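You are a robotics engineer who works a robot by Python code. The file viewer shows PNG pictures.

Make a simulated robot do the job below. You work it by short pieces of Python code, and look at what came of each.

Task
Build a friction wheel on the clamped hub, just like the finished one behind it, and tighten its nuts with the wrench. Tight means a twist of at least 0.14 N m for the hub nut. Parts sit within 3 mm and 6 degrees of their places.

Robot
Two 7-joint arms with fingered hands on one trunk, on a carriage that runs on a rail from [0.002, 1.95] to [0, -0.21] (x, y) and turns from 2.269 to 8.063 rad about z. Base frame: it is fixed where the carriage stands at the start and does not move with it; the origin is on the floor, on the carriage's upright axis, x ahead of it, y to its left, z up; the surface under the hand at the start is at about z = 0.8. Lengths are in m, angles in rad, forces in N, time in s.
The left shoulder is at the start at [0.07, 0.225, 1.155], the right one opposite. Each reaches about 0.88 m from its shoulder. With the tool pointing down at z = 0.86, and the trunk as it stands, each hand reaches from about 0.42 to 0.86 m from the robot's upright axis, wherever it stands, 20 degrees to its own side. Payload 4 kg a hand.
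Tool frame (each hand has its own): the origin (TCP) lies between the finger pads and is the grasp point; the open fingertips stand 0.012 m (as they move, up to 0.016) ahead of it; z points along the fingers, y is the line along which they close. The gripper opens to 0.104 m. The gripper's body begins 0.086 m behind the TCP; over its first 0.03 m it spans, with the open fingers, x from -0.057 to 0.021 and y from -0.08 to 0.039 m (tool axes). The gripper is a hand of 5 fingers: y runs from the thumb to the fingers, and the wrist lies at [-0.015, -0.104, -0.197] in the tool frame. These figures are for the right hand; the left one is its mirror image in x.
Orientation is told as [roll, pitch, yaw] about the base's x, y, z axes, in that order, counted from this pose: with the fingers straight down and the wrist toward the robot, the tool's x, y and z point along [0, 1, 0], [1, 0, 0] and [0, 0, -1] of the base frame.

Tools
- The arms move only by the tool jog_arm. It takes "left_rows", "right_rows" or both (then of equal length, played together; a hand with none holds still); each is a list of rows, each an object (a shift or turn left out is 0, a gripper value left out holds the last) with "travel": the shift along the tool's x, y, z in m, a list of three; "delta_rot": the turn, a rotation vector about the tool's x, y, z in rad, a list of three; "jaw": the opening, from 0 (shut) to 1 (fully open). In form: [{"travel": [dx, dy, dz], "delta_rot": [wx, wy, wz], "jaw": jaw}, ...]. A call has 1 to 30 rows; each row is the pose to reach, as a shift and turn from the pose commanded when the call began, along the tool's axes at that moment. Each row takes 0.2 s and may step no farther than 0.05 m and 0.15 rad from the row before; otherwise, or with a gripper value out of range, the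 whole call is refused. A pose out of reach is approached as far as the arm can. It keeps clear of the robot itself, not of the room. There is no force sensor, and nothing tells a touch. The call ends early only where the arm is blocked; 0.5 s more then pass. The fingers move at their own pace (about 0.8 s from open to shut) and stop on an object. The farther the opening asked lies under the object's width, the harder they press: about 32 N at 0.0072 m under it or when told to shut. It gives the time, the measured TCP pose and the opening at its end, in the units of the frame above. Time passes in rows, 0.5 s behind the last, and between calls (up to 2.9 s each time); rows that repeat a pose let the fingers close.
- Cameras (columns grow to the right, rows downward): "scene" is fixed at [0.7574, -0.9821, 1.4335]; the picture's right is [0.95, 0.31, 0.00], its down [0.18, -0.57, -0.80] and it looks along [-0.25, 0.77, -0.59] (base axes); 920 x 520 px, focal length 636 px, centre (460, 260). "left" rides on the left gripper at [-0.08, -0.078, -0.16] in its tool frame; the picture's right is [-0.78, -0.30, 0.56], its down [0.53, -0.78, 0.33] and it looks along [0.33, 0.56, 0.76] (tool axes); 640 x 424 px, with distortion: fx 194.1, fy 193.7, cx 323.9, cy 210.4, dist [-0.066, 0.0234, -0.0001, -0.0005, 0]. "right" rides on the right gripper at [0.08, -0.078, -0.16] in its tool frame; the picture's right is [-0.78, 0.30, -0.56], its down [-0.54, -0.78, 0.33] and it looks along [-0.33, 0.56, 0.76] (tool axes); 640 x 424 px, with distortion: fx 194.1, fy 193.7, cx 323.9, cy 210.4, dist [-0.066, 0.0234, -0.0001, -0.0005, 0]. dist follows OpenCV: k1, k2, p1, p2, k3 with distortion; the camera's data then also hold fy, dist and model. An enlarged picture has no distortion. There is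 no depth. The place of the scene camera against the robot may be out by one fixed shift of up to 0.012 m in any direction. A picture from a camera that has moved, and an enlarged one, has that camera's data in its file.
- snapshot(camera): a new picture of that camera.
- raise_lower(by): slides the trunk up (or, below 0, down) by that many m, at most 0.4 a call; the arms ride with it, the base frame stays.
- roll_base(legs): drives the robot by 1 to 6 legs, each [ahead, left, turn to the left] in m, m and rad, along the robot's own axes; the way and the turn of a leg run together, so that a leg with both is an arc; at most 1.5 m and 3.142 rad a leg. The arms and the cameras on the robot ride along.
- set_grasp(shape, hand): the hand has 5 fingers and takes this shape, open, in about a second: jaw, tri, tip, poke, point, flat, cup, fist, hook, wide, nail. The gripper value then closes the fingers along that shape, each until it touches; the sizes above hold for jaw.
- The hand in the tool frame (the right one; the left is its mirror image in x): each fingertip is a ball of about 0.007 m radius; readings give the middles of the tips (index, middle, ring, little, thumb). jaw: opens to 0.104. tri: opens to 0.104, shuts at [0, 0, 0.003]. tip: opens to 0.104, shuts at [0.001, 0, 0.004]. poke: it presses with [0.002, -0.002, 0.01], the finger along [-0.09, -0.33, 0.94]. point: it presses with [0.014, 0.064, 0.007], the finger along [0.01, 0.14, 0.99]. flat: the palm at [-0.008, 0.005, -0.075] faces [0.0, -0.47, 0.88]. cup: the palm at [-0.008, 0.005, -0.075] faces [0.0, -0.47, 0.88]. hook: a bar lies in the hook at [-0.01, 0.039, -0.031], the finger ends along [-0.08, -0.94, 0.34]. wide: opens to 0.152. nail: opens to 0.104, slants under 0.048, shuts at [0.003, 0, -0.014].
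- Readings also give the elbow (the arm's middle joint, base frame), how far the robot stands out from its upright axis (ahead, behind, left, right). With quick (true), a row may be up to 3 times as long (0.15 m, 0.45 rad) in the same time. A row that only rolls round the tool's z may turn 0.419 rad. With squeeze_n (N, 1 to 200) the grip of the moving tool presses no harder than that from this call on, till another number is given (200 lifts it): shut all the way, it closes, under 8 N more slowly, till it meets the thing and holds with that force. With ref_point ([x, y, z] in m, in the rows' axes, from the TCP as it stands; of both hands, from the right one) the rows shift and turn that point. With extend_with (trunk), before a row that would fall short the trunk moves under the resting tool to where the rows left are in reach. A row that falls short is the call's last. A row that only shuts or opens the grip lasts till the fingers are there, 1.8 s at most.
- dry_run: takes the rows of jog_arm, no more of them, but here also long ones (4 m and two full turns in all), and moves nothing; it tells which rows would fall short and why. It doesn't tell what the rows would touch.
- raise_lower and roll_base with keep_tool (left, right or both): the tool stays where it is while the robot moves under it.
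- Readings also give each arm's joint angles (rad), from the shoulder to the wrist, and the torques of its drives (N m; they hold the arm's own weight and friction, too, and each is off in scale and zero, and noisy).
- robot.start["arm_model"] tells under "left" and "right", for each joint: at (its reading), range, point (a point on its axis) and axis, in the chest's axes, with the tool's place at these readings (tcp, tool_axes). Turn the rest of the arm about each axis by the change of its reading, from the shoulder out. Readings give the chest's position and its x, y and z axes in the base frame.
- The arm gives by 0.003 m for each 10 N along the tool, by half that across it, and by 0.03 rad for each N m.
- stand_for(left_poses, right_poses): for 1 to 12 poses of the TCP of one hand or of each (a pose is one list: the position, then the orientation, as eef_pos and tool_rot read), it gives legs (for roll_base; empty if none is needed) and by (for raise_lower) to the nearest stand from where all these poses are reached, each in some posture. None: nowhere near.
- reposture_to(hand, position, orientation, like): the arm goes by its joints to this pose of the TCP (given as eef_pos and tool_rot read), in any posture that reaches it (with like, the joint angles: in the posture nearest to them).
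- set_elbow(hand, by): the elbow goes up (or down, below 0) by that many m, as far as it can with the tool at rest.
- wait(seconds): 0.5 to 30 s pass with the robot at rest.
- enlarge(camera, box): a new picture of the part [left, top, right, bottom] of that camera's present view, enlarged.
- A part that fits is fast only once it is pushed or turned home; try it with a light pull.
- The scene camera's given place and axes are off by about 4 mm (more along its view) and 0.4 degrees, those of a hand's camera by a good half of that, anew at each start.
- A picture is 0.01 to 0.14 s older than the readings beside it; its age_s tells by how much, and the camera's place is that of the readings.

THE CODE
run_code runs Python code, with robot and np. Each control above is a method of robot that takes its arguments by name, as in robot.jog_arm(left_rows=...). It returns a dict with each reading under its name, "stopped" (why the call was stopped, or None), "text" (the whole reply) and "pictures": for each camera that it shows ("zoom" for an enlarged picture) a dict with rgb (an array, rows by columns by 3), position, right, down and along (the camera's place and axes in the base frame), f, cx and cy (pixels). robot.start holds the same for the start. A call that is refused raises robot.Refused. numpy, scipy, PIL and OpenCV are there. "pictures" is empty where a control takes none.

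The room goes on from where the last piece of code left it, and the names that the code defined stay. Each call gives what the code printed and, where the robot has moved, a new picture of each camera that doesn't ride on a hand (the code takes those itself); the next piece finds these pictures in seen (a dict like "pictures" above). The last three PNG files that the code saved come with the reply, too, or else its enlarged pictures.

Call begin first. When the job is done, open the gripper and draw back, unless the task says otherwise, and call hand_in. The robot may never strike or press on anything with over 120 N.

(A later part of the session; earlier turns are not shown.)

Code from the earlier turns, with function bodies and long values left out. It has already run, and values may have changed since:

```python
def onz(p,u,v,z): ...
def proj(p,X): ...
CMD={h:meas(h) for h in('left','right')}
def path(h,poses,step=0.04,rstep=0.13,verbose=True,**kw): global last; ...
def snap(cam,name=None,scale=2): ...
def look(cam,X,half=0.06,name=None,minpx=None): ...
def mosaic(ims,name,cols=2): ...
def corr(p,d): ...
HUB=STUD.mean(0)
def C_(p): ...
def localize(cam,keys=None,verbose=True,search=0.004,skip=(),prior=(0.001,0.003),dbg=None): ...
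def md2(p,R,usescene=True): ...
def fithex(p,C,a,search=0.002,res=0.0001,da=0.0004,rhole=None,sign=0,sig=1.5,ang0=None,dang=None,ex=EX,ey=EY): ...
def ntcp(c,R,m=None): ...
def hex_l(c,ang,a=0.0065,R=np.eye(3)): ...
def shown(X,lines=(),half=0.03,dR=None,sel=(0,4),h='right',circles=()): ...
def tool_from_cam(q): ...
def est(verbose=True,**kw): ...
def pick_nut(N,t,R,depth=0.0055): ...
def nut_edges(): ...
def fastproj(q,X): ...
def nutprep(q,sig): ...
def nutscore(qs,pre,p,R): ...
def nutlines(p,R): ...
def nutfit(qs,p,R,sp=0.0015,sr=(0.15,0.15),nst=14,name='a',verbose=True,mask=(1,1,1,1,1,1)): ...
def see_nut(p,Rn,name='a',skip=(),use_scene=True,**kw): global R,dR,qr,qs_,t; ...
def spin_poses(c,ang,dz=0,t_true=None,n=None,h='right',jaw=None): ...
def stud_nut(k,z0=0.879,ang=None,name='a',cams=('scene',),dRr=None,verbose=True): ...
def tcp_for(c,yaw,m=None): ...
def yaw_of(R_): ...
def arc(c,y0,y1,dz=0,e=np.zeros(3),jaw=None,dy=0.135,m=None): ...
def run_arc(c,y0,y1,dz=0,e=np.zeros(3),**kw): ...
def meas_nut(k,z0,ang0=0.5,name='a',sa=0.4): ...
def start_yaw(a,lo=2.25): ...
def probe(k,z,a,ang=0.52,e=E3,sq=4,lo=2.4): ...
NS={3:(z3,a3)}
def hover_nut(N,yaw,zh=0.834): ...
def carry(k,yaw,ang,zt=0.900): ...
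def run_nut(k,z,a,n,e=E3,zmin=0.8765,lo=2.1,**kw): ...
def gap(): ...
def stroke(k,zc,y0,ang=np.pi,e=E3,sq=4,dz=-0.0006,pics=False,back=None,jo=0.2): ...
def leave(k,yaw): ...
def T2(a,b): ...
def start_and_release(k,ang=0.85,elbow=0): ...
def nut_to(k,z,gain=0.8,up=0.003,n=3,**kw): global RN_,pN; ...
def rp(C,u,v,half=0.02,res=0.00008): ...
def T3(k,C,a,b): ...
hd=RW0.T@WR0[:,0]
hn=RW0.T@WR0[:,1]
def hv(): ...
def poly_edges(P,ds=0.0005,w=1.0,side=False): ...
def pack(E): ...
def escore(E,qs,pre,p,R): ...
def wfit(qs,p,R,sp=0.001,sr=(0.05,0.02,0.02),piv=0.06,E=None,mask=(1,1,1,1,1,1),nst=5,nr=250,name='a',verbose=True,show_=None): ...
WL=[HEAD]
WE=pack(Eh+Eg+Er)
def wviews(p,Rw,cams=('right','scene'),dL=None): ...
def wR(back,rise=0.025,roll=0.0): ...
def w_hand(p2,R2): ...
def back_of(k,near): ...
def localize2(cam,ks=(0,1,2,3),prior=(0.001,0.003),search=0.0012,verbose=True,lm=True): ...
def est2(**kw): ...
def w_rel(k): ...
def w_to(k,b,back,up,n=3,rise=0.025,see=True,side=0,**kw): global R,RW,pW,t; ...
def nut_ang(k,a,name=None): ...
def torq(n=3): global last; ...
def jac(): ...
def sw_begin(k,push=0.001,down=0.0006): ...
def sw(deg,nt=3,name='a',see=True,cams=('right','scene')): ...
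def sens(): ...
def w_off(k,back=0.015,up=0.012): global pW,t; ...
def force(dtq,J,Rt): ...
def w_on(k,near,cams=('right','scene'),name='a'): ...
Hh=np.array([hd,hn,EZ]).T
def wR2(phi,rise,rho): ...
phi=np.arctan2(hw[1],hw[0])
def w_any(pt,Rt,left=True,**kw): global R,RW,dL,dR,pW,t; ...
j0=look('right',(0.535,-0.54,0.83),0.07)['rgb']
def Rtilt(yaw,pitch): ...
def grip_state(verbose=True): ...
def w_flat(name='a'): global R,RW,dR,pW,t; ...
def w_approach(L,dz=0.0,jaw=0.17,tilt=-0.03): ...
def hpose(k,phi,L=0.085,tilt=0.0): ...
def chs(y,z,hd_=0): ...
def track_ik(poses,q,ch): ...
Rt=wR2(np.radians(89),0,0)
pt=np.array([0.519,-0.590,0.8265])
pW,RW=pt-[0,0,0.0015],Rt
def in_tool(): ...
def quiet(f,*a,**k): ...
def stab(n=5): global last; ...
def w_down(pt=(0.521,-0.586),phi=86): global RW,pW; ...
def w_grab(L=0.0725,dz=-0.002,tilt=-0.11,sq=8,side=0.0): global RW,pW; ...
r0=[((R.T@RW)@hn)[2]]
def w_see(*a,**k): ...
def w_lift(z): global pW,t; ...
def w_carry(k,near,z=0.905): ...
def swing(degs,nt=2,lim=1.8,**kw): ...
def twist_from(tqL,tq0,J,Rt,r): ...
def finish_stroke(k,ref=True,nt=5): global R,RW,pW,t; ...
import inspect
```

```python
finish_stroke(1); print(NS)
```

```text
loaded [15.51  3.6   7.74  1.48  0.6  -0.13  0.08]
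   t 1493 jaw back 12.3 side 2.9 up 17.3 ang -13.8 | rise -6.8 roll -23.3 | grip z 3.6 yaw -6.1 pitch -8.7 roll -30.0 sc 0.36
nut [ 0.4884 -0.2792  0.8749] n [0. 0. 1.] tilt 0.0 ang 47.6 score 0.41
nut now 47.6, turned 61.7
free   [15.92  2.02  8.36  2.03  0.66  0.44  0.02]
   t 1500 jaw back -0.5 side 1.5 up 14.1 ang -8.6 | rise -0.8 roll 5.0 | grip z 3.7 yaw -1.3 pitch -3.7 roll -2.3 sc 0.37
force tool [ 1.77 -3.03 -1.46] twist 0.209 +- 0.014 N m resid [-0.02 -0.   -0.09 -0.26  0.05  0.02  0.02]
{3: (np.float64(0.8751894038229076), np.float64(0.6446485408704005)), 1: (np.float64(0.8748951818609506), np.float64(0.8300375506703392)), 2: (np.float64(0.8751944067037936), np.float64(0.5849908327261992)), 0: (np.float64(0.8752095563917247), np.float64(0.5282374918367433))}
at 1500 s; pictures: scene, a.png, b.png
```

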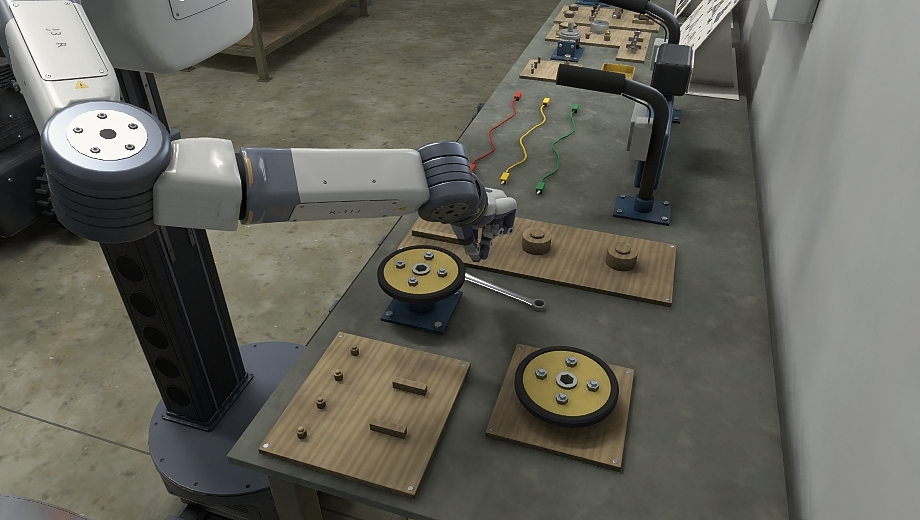

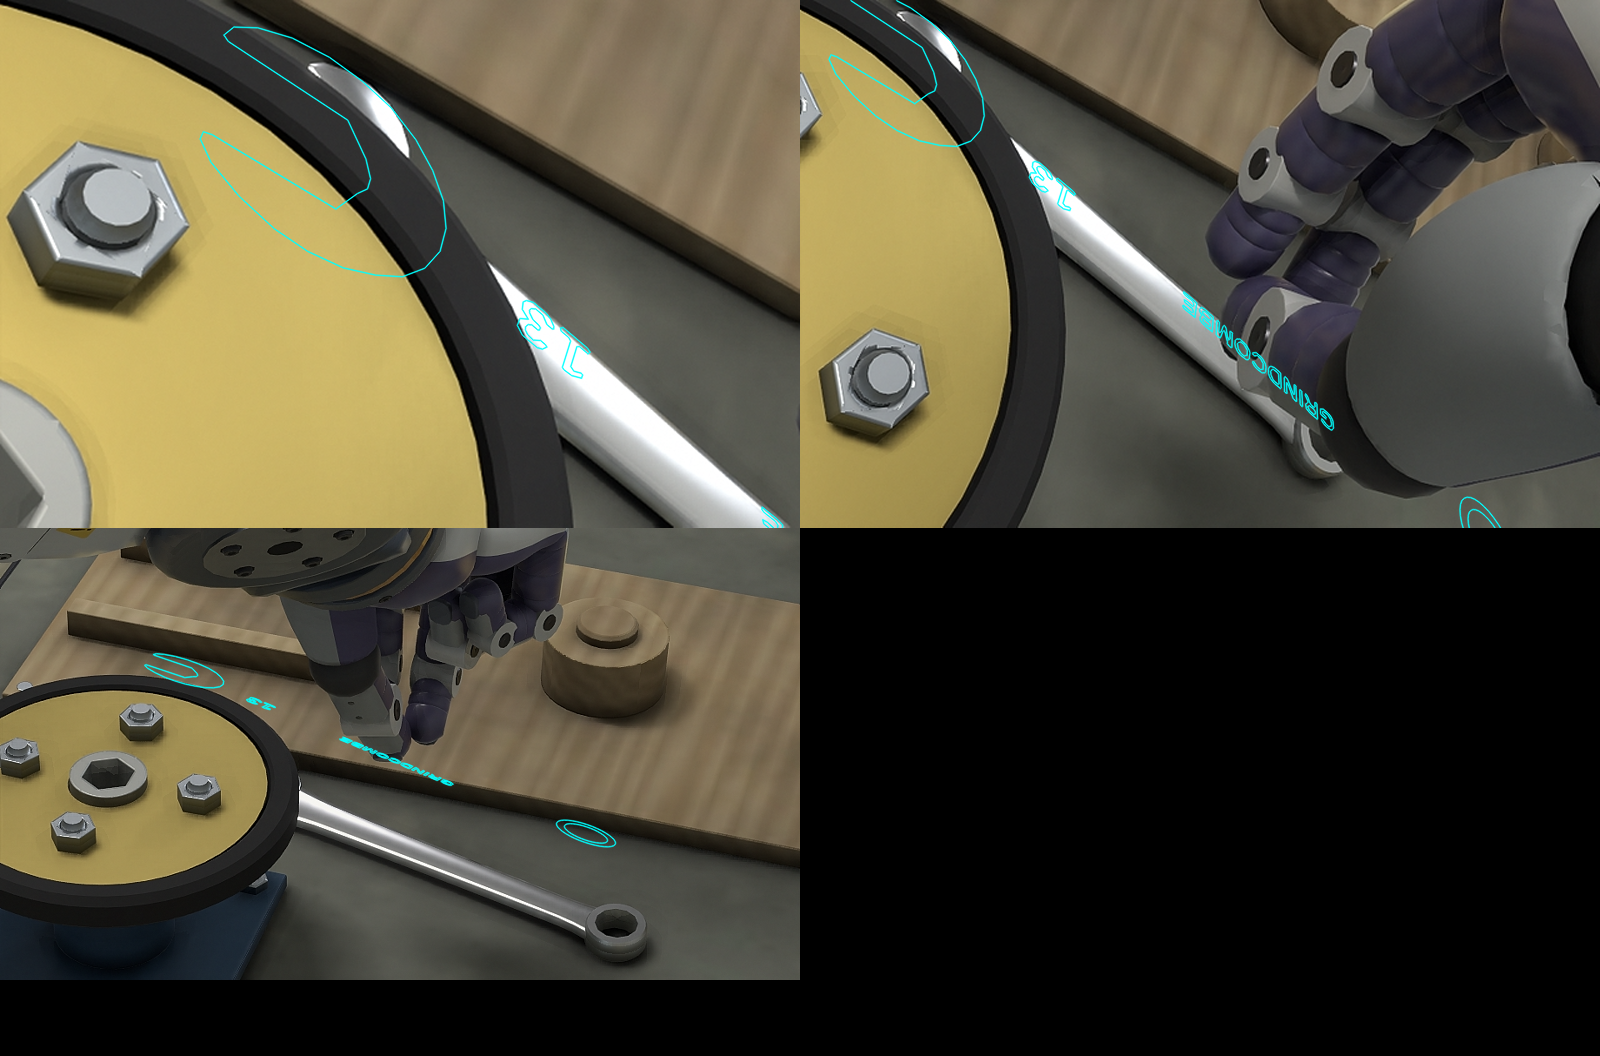

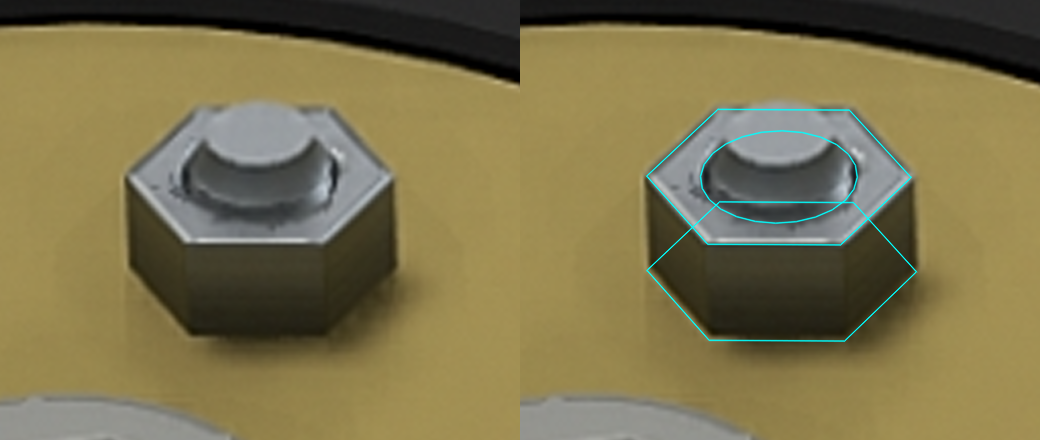

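```python
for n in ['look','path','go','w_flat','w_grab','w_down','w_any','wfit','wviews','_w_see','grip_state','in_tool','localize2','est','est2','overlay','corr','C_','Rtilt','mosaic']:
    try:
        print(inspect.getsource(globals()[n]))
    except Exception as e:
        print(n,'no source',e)
tc,Rc_=CMD['right'];path('right',[(tc+[0,0,0.06],Rc_,None,5)])
```

```text
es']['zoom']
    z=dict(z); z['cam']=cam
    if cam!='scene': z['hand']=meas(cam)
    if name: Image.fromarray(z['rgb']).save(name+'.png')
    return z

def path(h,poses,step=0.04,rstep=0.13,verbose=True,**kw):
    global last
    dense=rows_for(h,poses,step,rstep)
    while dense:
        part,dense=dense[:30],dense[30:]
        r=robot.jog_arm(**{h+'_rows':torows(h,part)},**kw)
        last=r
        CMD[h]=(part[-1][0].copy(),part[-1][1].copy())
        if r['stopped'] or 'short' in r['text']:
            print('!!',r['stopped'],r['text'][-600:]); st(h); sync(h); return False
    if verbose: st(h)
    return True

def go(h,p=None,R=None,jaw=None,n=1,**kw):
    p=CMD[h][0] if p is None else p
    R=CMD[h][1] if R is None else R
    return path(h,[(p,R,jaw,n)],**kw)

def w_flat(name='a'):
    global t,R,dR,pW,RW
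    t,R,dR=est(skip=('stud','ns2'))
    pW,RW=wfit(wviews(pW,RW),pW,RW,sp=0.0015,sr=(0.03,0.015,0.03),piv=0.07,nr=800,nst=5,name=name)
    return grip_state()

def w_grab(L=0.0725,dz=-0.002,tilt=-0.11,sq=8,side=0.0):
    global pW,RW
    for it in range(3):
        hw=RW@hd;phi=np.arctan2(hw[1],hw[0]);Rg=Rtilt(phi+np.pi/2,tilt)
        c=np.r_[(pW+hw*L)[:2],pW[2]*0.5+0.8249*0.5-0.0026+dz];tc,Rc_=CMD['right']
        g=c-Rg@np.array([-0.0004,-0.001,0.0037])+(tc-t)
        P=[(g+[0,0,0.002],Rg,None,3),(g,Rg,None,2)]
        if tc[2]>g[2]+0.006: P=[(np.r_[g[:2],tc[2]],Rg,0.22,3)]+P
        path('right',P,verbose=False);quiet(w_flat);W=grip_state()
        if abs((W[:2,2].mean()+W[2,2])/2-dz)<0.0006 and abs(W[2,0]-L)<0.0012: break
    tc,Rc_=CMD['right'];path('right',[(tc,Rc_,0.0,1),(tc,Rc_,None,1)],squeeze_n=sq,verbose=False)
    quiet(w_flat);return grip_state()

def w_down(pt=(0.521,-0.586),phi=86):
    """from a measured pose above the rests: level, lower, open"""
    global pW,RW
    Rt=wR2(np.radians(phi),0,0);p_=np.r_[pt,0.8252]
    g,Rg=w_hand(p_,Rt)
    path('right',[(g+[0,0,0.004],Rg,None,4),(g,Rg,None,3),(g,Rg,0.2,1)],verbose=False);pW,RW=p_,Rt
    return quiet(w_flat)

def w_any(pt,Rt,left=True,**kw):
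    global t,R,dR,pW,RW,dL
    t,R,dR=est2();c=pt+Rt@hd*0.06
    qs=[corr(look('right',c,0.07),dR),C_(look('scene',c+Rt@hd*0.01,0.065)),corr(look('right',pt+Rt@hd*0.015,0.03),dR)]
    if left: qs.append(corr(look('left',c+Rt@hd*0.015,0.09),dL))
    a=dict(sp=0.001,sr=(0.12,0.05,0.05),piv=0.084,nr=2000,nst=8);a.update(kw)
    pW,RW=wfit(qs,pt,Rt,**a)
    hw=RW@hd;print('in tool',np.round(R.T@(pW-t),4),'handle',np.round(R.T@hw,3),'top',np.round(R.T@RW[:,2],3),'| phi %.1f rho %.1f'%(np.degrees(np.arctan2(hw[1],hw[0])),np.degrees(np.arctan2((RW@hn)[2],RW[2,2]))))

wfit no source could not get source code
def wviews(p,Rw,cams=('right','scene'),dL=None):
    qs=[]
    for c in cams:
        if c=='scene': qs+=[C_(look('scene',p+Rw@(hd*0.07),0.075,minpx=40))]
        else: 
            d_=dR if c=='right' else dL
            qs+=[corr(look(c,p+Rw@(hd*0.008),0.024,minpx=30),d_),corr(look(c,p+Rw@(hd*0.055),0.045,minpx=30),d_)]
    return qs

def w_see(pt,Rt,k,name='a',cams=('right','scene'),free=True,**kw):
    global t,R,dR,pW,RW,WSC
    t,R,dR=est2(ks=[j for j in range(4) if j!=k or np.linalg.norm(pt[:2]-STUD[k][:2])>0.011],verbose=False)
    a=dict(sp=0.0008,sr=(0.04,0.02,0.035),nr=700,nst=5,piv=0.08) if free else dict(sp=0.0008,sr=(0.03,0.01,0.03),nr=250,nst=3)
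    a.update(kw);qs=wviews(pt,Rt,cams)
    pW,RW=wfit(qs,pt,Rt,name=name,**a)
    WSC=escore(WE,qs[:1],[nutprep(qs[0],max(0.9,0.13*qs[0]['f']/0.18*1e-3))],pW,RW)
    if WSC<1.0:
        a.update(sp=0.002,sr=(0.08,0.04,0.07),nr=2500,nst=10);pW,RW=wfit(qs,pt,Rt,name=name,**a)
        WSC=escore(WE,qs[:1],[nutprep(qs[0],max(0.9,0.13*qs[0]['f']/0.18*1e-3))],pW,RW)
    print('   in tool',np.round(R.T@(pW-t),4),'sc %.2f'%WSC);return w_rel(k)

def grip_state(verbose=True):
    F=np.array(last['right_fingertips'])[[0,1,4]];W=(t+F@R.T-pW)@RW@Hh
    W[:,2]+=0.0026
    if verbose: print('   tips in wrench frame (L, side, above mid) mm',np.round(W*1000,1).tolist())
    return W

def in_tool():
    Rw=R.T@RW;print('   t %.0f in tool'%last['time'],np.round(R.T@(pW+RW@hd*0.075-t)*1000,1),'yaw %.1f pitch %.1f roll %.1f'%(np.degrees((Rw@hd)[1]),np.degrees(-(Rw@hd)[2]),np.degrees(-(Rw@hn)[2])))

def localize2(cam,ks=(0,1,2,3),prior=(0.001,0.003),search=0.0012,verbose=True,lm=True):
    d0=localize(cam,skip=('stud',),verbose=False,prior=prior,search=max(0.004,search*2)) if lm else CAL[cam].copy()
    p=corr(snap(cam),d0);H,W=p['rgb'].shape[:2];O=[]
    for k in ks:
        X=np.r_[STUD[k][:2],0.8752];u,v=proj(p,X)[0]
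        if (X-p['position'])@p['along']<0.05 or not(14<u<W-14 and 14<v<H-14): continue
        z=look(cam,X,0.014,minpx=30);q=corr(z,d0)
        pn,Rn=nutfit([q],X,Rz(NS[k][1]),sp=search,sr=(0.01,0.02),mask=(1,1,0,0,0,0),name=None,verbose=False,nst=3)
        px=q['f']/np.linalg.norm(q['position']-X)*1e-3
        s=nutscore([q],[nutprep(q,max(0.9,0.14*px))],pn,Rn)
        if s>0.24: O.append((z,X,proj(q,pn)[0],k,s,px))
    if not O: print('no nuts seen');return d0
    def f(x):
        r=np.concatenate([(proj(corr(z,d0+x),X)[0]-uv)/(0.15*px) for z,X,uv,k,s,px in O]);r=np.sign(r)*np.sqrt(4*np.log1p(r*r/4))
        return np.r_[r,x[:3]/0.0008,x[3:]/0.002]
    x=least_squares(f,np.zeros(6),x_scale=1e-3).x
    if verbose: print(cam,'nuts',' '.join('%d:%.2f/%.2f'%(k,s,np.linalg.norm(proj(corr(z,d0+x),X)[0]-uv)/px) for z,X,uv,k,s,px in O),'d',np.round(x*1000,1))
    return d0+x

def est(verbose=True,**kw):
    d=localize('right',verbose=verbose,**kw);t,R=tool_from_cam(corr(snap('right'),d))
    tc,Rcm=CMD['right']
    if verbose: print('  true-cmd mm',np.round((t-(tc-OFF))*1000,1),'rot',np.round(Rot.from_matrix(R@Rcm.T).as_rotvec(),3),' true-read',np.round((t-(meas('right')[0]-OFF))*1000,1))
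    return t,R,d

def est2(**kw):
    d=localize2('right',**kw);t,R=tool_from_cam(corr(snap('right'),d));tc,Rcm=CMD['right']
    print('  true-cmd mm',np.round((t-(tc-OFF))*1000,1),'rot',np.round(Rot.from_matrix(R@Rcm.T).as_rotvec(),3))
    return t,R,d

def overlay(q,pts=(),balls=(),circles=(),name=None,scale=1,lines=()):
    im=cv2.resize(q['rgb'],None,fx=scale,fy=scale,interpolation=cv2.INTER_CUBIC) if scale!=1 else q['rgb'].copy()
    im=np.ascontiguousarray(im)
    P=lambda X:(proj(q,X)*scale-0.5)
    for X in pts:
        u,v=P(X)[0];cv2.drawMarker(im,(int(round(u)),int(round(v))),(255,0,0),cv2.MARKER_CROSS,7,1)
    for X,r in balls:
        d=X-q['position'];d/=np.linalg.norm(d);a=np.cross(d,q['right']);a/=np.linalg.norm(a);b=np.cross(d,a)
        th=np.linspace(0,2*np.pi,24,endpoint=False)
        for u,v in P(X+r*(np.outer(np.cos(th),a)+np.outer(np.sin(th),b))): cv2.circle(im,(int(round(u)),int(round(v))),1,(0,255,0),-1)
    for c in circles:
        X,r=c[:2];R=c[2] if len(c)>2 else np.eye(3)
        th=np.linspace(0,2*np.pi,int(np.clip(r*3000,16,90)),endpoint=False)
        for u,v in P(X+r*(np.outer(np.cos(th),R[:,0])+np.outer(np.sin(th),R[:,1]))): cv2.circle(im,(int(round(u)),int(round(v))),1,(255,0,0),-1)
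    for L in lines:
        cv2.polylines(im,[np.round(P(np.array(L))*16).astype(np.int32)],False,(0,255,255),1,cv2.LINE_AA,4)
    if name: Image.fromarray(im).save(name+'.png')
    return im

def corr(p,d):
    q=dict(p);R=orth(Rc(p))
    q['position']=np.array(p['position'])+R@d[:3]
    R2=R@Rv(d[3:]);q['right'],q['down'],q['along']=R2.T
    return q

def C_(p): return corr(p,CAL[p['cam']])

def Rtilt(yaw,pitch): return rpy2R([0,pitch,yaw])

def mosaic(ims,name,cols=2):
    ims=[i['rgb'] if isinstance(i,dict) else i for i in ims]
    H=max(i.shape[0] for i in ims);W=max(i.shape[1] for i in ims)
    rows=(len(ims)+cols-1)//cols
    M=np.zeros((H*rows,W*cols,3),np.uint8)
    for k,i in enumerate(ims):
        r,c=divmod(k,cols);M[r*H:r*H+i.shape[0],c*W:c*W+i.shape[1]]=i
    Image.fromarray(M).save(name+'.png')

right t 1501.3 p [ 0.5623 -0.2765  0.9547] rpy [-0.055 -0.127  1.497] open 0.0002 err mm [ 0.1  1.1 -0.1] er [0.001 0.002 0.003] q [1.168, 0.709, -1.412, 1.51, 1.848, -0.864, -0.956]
at 1501 s; pictures: scene
```

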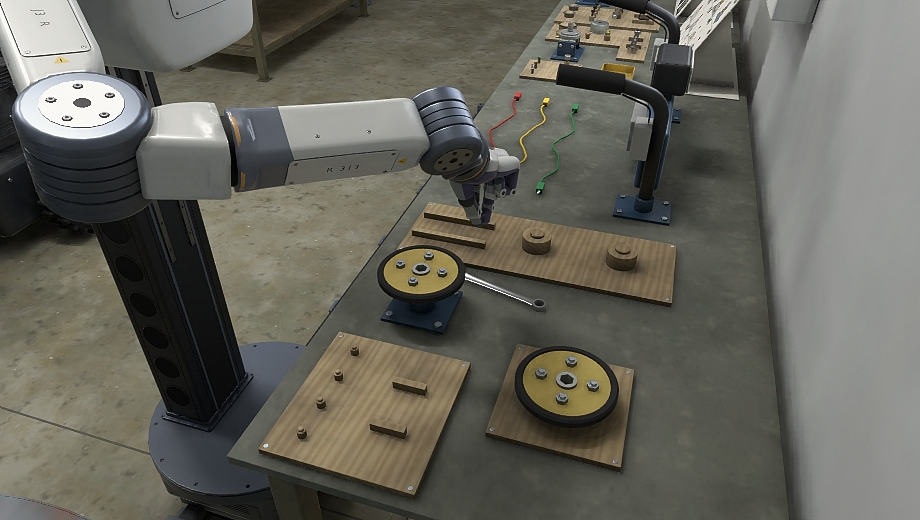

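```python
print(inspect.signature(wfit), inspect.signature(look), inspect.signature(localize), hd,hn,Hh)
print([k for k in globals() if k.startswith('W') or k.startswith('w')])
c=np.array([0.57,-0.245,0.803])
qs=[C_(look('scene',c,0.11)),look('right',c,0.12),look('left',c,0.12),snap('left')]
mosaic(qs,'a')
for q in qs: print(q['rgb'].shape)
```

```text
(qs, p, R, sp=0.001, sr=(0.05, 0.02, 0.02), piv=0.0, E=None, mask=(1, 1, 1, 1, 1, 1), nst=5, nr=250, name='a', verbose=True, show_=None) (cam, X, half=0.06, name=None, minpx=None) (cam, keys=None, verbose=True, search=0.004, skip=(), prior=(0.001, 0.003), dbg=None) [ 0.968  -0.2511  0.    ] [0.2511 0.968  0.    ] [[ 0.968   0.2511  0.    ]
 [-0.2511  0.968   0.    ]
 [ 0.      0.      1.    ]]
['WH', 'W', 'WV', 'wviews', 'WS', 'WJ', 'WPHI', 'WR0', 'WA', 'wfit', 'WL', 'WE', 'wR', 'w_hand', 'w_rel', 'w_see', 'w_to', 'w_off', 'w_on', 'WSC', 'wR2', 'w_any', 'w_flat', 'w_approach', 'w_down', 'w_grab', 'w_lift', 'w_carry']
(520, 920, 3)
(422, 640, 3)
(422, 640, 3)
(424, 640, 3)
at 1501 s; pictures: a.png
```

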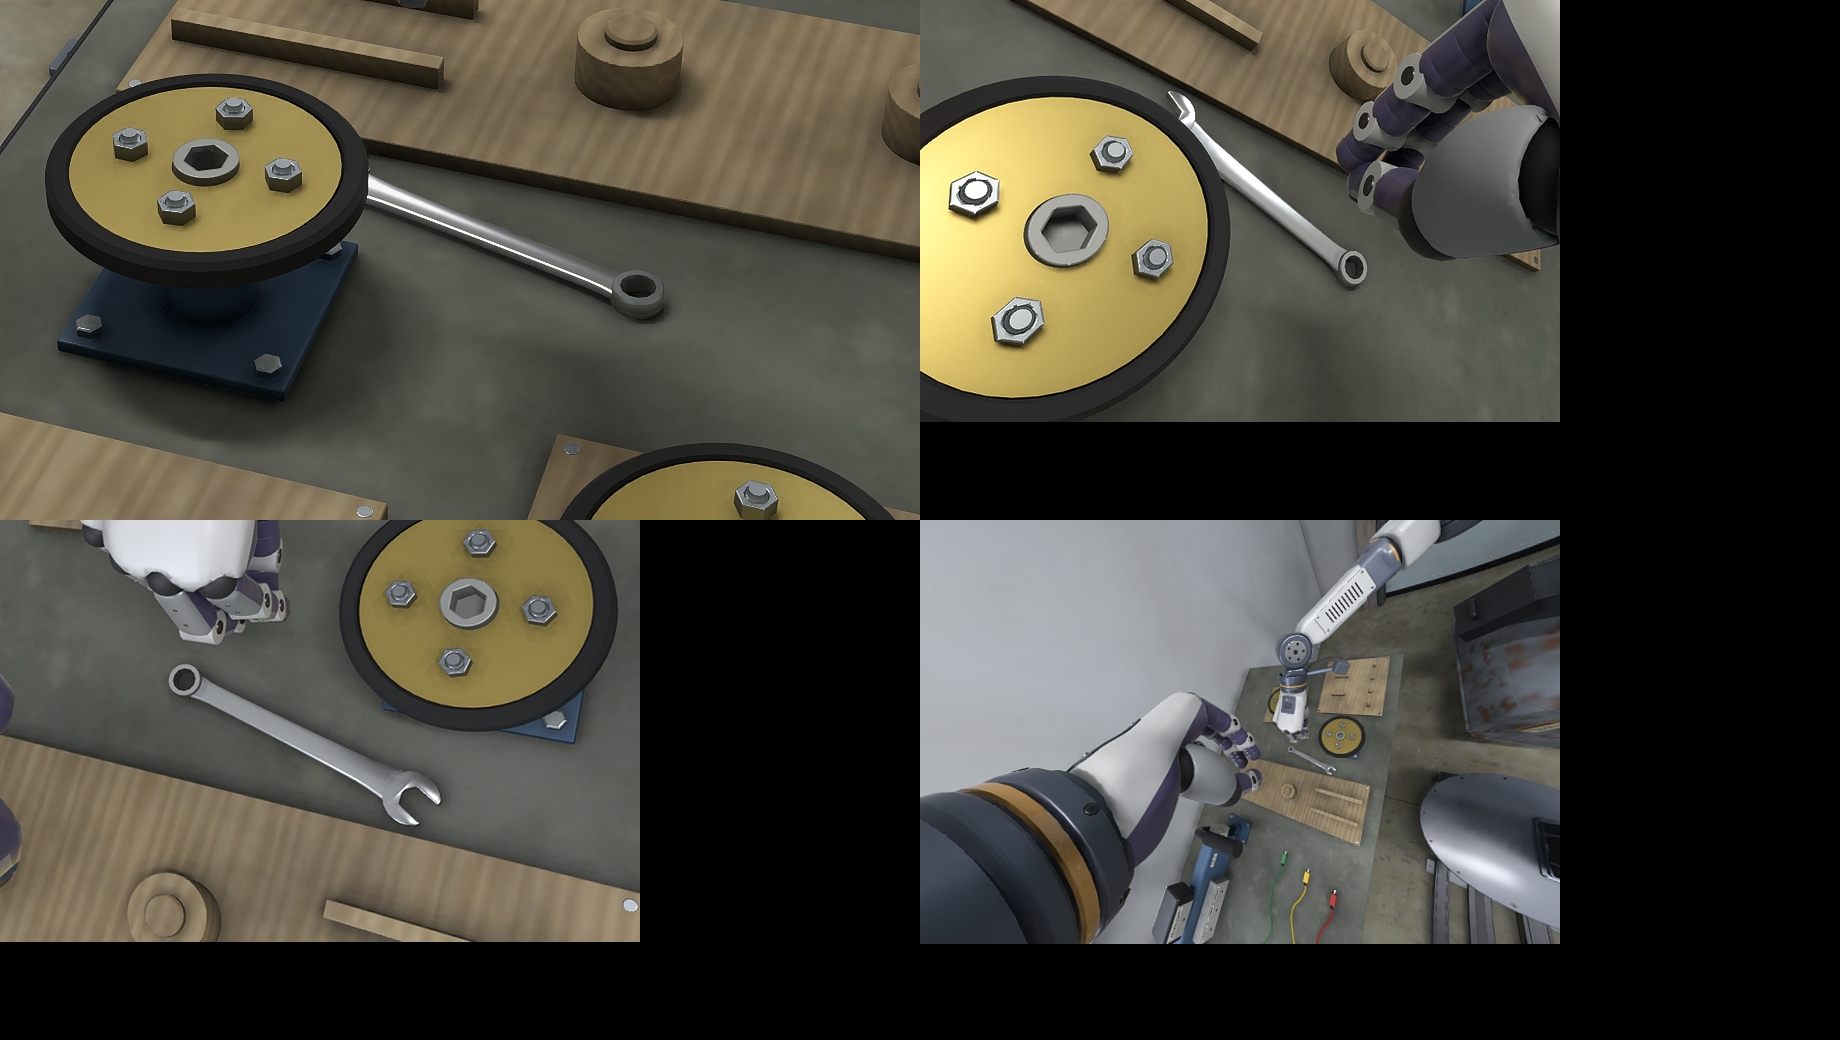

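```python
def desc(x):
    if isinstance(x,np.ndarray): return ('arr',x.shape)
    if isinstance(x,(list,tuple)): return (type(x).__name__,len(x),[desc(i) for i in x[:4]])
    if isinstance(x,dict): return {k:desc(v) for k,v in x.items()}
    return x
for k in ['WH','WS','WJ','WPHI','WR0','WA','WL','WE']: print(k,desc(globals()[k]))
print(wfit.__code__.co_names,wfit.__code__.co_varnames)
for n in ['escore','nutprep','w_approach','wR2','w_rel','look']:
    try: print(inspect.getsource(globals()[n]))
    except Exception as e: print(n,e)
print(np.round(WL[0]*1000,1).tolist())
print([ (len(l),np.round(np.mean(l,0)@Hh*1000,1).tolist(),np.round(np.ptp(l@Hh,axis=0)*1000,1).tolist()) for l in map(np.array,WL)])
```

```text
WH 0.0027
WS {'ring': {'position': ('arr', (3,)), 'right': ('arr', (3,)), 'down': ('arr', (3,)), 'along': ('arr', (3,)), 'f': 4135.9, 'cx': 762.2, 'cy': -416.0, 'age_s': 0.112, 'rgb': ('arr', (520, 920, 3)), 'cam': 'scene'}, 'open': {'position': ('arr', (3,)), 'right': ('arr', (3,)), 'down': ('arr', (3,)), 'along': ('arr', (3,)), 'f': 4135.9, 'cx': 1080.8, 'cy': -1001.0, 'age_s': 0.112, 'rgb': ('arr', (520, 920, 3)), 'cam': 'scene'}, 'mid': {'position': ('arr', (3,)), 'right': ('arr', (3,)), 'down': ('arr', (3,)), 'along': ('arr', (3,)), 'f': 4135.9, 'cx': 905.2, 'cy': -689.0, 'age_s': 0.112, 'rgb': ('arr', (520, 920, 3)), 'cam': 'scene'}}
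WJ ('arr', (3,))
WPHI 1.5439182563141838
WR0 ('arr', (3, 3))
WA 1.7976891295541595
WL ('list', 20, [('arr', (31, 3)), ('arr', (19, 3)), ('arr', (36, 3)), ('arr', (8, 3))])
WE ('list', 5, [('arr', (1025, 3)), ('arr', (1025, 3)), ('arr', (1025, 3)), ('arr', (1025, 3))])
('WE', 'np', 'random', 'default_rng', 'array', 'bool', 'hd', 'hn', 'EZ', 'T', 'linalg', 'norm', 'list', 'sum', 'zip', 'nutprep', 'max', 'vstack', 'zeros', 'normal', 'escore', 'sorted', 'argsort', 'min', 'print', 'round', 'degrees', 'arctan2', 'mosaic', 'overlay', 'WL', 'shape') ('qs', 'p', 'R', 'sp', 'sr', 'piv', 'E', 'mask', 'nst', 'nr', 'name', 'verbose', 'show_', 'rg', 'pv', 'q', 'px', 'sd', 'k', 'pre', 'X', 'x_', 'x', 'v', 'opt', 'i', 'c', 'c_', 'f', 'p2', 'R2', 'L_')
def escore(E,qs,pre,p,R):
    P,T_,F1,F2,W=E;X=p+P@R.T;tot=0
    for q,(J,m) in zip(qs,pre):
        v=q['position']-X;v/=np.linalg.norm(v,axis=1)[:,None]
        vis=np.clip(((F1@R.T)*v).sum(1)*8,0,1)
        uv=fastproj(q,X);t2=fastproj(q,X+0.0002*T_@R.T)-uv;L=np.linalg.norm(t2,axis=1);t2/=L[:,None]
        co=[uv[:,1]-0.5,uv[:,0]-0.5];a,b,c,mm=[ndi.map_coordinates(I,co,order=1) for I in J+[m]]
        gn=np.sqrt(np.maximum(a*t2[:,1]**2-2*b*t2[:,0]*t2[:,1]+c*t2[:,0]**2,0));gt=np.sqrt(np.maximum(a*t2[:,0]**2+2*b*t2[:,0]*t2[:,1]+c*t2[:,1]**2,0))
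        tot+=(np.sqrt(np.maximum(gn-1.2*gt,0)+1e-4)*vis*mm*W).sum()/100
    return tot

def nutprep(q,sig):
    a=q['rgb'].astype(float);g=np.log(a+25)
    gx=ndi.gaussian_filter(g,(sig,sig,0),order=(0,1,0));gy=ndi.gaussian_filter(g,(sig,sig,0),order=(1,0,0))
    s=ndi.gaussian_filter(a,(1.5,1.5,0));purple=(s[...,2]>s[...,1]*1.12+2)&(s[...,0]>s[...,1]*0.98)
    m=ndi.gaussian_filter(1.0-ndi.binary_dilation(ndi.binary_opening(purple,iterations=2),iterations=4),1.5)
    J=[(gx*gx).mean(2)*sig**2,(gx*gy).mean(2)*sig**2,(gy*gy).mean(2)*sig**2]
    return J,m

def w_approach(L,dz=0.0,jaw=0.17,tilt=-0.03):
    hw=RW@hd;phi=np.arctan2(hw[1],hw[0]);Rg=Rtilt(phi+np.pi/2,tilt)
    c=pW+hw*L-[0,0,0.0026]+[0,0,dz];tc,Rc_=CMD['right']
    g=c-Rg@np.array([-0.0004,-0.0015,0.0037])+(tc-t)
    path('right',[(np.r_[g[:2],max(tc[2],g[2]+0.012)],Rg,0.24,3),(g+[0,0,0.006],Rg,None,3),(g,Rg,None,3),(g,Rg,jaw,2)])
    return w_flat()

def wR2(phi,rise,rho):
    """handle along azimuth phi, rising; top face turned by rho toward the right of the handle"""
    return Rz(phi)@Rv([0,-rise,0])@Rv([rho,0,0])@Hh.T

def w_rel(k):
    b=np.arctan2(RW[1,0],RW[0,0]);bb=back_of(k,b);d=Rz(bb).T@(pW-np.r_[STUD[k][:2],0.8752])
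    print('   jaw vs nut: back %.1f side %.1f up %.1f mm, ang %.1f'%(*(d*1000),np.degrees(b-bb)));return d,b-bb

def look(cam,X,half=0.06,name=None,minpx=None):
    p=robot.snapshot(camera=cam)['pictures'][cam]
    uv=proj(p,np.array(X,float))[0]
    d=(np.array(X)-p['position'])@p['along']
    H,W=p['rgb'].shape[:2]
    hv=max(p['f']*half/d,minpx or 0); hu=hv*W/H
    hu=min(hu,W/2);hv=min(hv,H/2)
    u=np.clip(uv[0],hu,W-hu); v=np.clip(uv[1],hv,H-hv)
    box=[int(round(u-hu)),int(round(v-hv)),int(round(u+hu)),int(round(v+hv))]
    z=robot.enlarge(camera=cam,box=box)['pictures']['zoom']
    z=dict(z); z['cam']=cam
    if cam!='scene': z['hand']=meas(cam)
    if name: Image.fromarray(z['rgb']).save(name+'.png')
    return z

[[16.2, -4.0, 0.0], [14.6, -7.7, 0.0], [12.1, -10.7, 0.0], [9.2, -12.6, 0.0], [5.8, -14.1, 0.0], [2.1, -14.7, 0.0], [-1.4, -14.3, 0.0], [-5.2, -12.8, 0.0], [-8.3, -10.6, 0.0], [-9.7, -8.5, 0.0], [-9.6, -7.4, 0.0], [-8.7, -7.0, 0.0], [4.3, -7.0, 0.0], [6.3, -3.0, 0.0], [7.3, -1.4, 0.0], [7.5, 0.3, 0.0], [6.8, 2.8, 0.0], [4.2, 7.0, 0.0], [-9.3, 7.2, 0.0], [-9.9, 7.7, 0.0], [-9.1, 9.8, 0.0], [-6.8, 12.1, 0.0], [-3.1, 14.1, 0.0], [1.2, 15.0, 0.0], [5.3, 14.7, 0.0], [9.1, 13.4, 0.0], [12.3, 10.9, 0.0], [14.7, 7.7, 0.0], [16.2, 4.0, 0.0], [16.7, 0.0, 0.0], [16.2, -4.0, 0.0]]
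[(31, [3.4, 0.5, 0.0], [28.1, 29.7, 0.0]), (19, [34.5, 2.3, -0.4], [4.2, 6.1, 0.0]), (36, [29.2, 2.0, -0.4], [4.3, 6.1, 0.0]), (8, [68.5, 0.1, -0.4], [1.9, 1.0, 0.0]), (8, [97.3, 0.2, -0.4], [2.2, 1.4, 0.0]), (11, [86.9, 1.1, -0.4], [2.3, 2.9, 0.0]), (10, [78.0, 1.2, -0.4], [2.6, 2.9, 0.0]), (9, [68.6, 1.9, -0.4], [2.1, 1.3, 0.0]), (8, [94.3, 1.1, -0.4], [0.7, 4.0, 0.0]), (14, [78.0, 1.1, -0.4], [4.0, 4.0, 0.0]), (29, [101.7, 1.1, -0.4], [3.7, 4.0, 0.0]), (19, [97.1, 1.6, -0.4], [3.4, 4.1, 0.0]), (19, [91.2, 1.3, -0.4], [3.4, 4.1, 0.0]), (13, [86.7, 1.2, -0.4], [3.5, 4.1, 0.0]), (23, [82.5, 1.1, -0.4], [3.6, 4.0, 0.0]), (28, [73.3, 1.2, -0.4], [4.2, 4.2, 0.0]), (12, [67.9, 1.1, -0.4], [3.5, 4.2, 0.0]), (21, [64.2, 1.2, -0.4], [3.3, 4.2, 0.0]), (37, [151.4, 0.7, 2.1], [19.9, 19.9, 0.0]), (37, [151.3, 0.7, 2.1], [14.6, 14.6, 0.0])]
at 1501 s; pictures: none, as the robot has not moved
```

```python
P_,T__,F1_,F2_,W_=WE
keep=np.abs(P_[:,2]+0.0004)>0.0002
print(keep.sum(),np.unique(np.round(P_[:,2],4)),np.unique(np.round(F1_,2),axis=0)[:5],np.unique(W_))
M_=np.array([1,1,-1.0])
WEB=[P_[keep]*M_+[0,0,-0.0052],T__[keep]*M_,F1_[keep]*M_,F2_[keep]*M_,W_[keep]]
WLB=[np.array(WL[i])*M_+[0,0,-0.0052] for i in (0,18,19)]
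dR=localize2('right');t,R=tool_from_cam(corr(snap('right'),dR));dL=localize2('left',prior=(0.002,0.005),search=0.002)
ql=corr(look('left',c,0.11),dL);qs_=C_(look('scene',c+[0.02,0,0],0.07));qr=corr(look('right',c,0.10),dR)
mosaic([ql,qr,qs_],'a')
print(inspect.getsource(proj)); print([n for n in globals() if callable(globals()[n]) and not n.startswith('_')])
```

```text
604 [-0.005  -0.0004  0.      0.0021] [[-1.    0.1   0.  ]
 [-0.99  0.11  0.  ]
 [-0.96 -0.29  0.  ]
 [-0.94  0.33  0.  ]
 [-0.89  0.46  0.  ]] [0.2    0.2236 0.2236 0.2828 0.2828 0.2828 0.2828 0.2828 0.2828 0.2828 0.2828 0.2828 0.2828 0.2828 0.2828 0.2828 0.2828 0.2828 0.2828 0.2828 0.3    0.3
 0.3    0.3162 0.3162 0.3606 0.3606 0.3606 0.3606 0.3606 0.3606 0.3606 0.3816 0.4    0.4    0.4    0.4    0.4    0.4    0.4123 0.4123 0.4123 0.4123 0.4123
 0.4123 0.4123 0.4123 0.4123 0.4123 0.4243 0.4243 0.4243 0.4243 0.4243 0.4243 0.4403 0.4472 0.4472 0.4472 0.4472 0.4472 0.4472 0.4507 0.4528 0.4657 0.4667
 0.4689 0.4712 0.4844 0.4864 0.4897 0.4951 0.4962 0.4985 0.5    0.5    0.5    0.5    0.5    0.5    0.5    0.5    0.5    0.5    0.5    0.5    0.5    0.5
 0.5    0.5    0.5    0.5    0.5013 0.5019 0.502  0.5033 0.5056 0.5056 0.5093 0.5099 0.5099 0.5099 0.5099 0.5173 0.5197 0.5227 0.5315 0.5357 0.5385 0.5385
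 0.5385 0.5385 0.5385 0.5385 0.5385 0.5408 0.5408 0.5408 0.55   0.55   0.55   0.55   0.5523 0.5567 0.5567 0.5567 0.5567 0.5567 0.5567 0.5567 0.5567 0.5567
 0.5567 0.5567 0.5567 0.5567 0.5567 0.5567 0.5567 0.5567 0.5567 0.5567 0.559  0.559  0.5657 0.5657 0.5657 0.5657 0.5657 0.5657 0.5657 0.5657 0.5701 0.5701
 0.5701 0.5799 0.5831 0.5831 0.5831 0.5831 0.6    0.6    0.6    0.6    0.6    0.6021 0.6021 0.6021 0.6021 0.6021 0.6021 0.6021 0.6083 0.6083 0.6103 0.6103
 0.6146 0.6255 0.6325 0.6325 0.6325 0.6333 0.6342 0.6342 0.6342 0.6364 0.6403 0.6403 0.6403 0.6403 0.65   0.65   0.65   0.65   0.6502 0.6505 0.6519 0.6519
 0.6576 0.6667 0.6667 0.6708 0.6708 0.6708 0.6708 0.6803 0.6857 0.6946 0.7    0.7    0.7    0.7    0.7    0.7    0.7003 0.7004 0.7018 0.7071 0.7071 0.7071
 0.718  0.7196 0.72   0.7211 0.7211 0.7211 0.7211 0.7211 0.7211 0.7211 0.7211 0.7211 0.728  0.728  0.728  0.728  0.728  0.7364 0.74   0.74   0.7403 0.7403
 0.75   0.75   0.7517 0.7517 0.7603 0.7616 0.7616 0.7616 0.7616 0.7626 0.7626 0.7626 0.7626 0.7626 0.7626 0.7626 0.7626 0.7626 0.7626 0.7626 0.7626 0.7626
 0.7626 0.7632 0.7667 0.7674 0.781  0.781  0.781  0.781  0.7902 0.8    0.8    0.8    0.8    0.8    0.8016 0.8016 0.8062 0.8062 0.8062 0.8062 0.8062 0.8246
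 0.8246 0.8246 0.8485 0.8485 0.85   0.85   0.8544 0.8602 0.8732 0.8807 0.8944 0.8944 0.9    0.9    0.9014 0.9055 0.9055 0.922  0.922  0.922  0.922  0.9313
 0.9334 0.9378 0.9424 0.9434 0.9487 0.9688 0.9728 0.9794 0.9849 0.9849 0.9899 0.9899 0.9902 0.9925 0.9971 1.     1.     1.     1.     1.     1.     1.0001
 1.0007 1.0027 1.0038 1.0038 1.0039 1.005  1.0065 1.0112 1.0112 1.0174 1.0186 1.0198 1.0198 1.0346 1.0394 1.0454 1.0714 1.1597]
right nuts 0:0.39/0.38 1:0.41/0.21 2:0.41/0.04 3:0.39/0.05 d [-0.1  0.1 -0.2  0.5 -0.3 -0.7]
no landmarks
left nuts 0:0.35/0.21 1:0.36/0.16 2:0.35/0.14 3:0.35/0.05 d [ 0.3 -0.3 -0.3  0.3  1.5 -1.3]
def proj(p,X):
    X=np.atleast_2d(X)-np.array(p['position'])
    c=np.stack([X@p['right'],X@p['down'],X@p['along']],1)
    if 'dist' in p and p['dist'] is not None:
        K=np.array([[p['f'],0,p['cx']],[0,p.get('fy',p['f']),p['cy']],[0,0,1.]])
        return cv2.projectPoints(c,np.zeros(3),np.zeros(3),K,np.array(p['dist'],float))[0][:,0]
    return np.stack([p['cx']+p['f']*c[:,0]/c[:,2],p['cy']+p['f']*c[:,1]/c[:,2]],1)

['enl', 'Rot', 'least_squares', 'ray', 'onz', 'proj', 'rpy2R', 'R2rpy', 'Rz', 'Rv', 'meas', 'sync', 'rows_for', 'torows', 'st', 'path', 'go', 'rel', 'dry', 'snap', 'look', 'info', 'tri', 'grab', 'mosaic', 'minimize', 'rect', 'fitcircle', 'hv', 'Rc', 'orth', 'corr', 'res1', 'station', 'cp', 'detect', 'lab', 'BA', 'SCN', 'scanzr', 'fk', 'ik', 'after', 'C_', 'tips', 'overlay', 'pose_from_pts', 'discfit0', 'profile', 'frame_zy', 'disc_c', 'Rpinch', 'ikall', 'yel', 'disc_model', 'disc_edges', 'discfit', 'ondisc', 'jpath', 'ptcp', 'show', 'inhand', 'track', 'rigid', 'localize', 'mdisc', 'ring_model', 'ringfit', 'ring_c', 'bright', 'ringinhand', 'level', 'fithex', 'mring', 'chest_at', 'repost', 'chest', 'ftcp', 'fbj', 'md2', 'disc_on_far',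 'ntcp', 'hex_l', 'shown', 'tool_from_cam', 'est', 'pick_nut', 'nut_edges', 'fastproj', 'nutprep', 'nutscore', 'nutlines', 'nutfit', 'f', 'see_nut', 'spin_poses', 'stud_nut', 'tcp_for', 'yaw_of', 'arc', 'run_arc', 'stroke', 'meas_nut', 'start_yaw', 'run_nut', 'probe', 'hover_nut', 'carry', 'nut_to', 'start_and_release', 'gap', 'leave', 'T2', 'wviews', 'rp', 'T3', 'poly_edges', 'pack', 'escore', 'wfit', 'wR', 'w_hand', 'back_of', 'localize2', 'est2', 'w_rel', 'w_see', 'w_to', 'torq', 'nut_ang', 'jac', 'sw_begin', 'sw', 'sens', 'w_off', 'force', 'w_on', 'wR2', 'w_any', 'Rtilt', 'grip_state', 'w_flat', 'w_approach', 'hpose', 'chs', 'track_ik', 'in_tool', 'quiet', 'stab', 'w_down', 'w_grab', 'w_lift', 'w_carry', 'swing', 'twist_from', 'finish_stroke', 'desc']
at 1501 s; pictures: a.png
```

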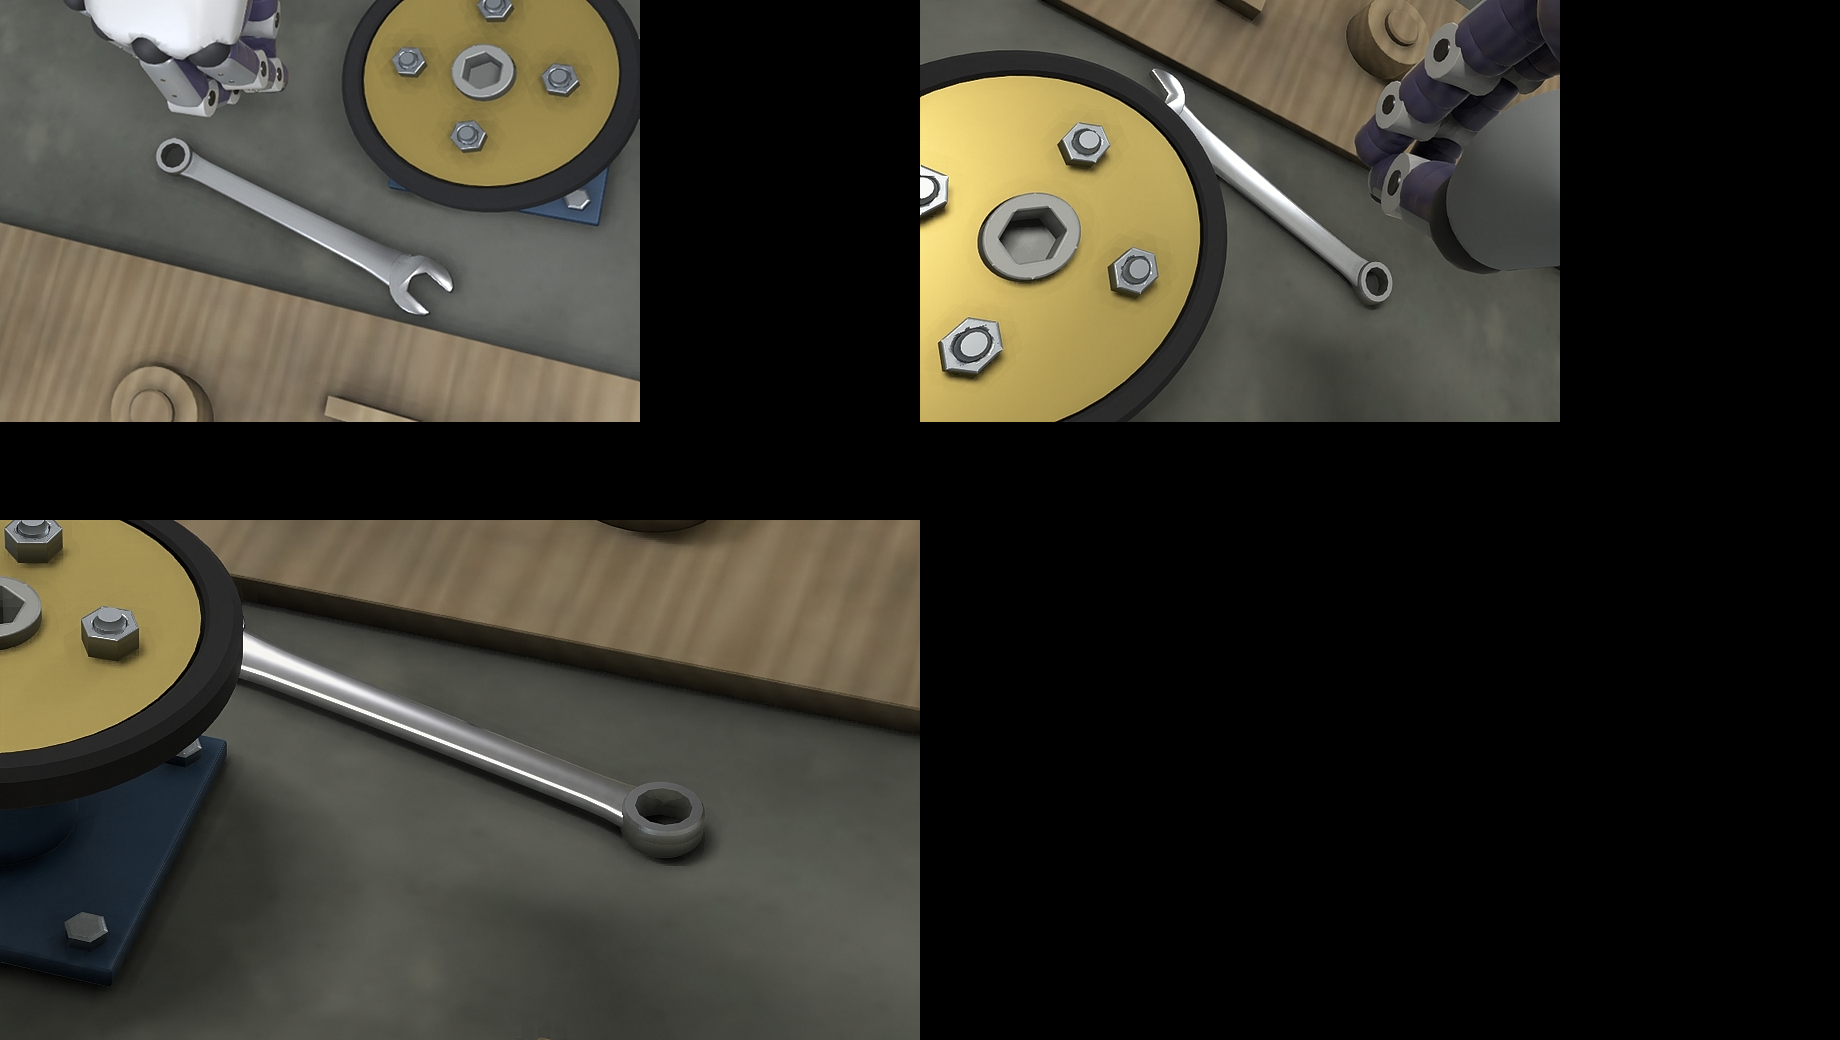

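```python
j0=onz(ql,(422,284),0.8052);r0=onz(qs_,(664,286),0.8094);r1=onz(ql,(173,154),0.8094);r2=onz(qr,(455,282),0.8094)
print(j0,r0,r1,r2,np.linalg.norm(j0-r0))
phi=np.arctan2(*(r0-j0)[1::-1]);Rt=wR2(phi,0.014,np.pi);pt=j0-[0,0,0.0052]
pW,RW=wfit([ql,qr,qs_],pt,Rt,sp=0.001,sr=(0.01,0.01,0.015),piv=0.07,E=WEB,show_=WLB,nr=800)
print(pW,RW@hd,RW[:,2],np.degrees(phi));com=pW+RW@hd*0.0725+RW[:,2]*-0.0026;print(com,np.linalg.norm(com[:2]-HUB[:2]))
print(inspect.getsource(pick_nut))
```

```text
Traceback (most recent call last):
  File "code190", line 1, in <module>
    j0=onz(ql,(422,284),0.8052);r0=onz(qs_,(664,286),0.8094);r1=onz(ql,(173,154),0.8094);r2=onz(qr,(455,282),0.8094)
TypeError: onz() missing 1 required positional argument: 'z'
at 1501 s; pictures: none, as the robot has not moved
```

```python
j0=onz(ql,422,284,0.8052);r0=onz(qs_,664,286,0.8094);r1=onz(ql,173,154,0.8094);r2=onz(qr,455,282,0.8094)
print(j0,r0,r1,r2,np.linalg.norm(j0-r0))
phi=np.arctan2(*(r0-j0)[1::-1]);Rt=wR2(phi,0.014,np.pi);pt=j0-[0,0,0.0052]
pW,RW=wfit([ql,qr,qs_],pt,Rt,sp=0.001,sr=(0.01,0.01,0.015),piv=0.07,E=WEB,show_=WLB,nr=800)
print(pW,RW@hd,RW[:,2],np.degrees(phi));com=pW+RW@hd*0.0725+RW[:,2]*-0.0026;print(com,np.linalg.norm(com[:2]-HUB[:2]))
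```

```text
[ 0.5105 -0.217   0.8052] [ 0.6549 -0.2598  0.8094] [ 0.6542 -0.2586  0.8094] [ 0.6522 -0.2598  0.8094] 0.15062259820516333
wrench [ 0.5098 -0.2154  0.7978] jaw back -30.8 handle rise 1.0 roll 0.3 score 2.87
[ 0.5098 -0.2154  0.7978] [ 0.9598 -0.28    0.0181] [ 0.0158 -0.0105 -0.9998] -16.494245685905515
[ 0.5794 -0.2356  0.8017] 0.11840705781519863
at 1501 s; pictures: a.png
```

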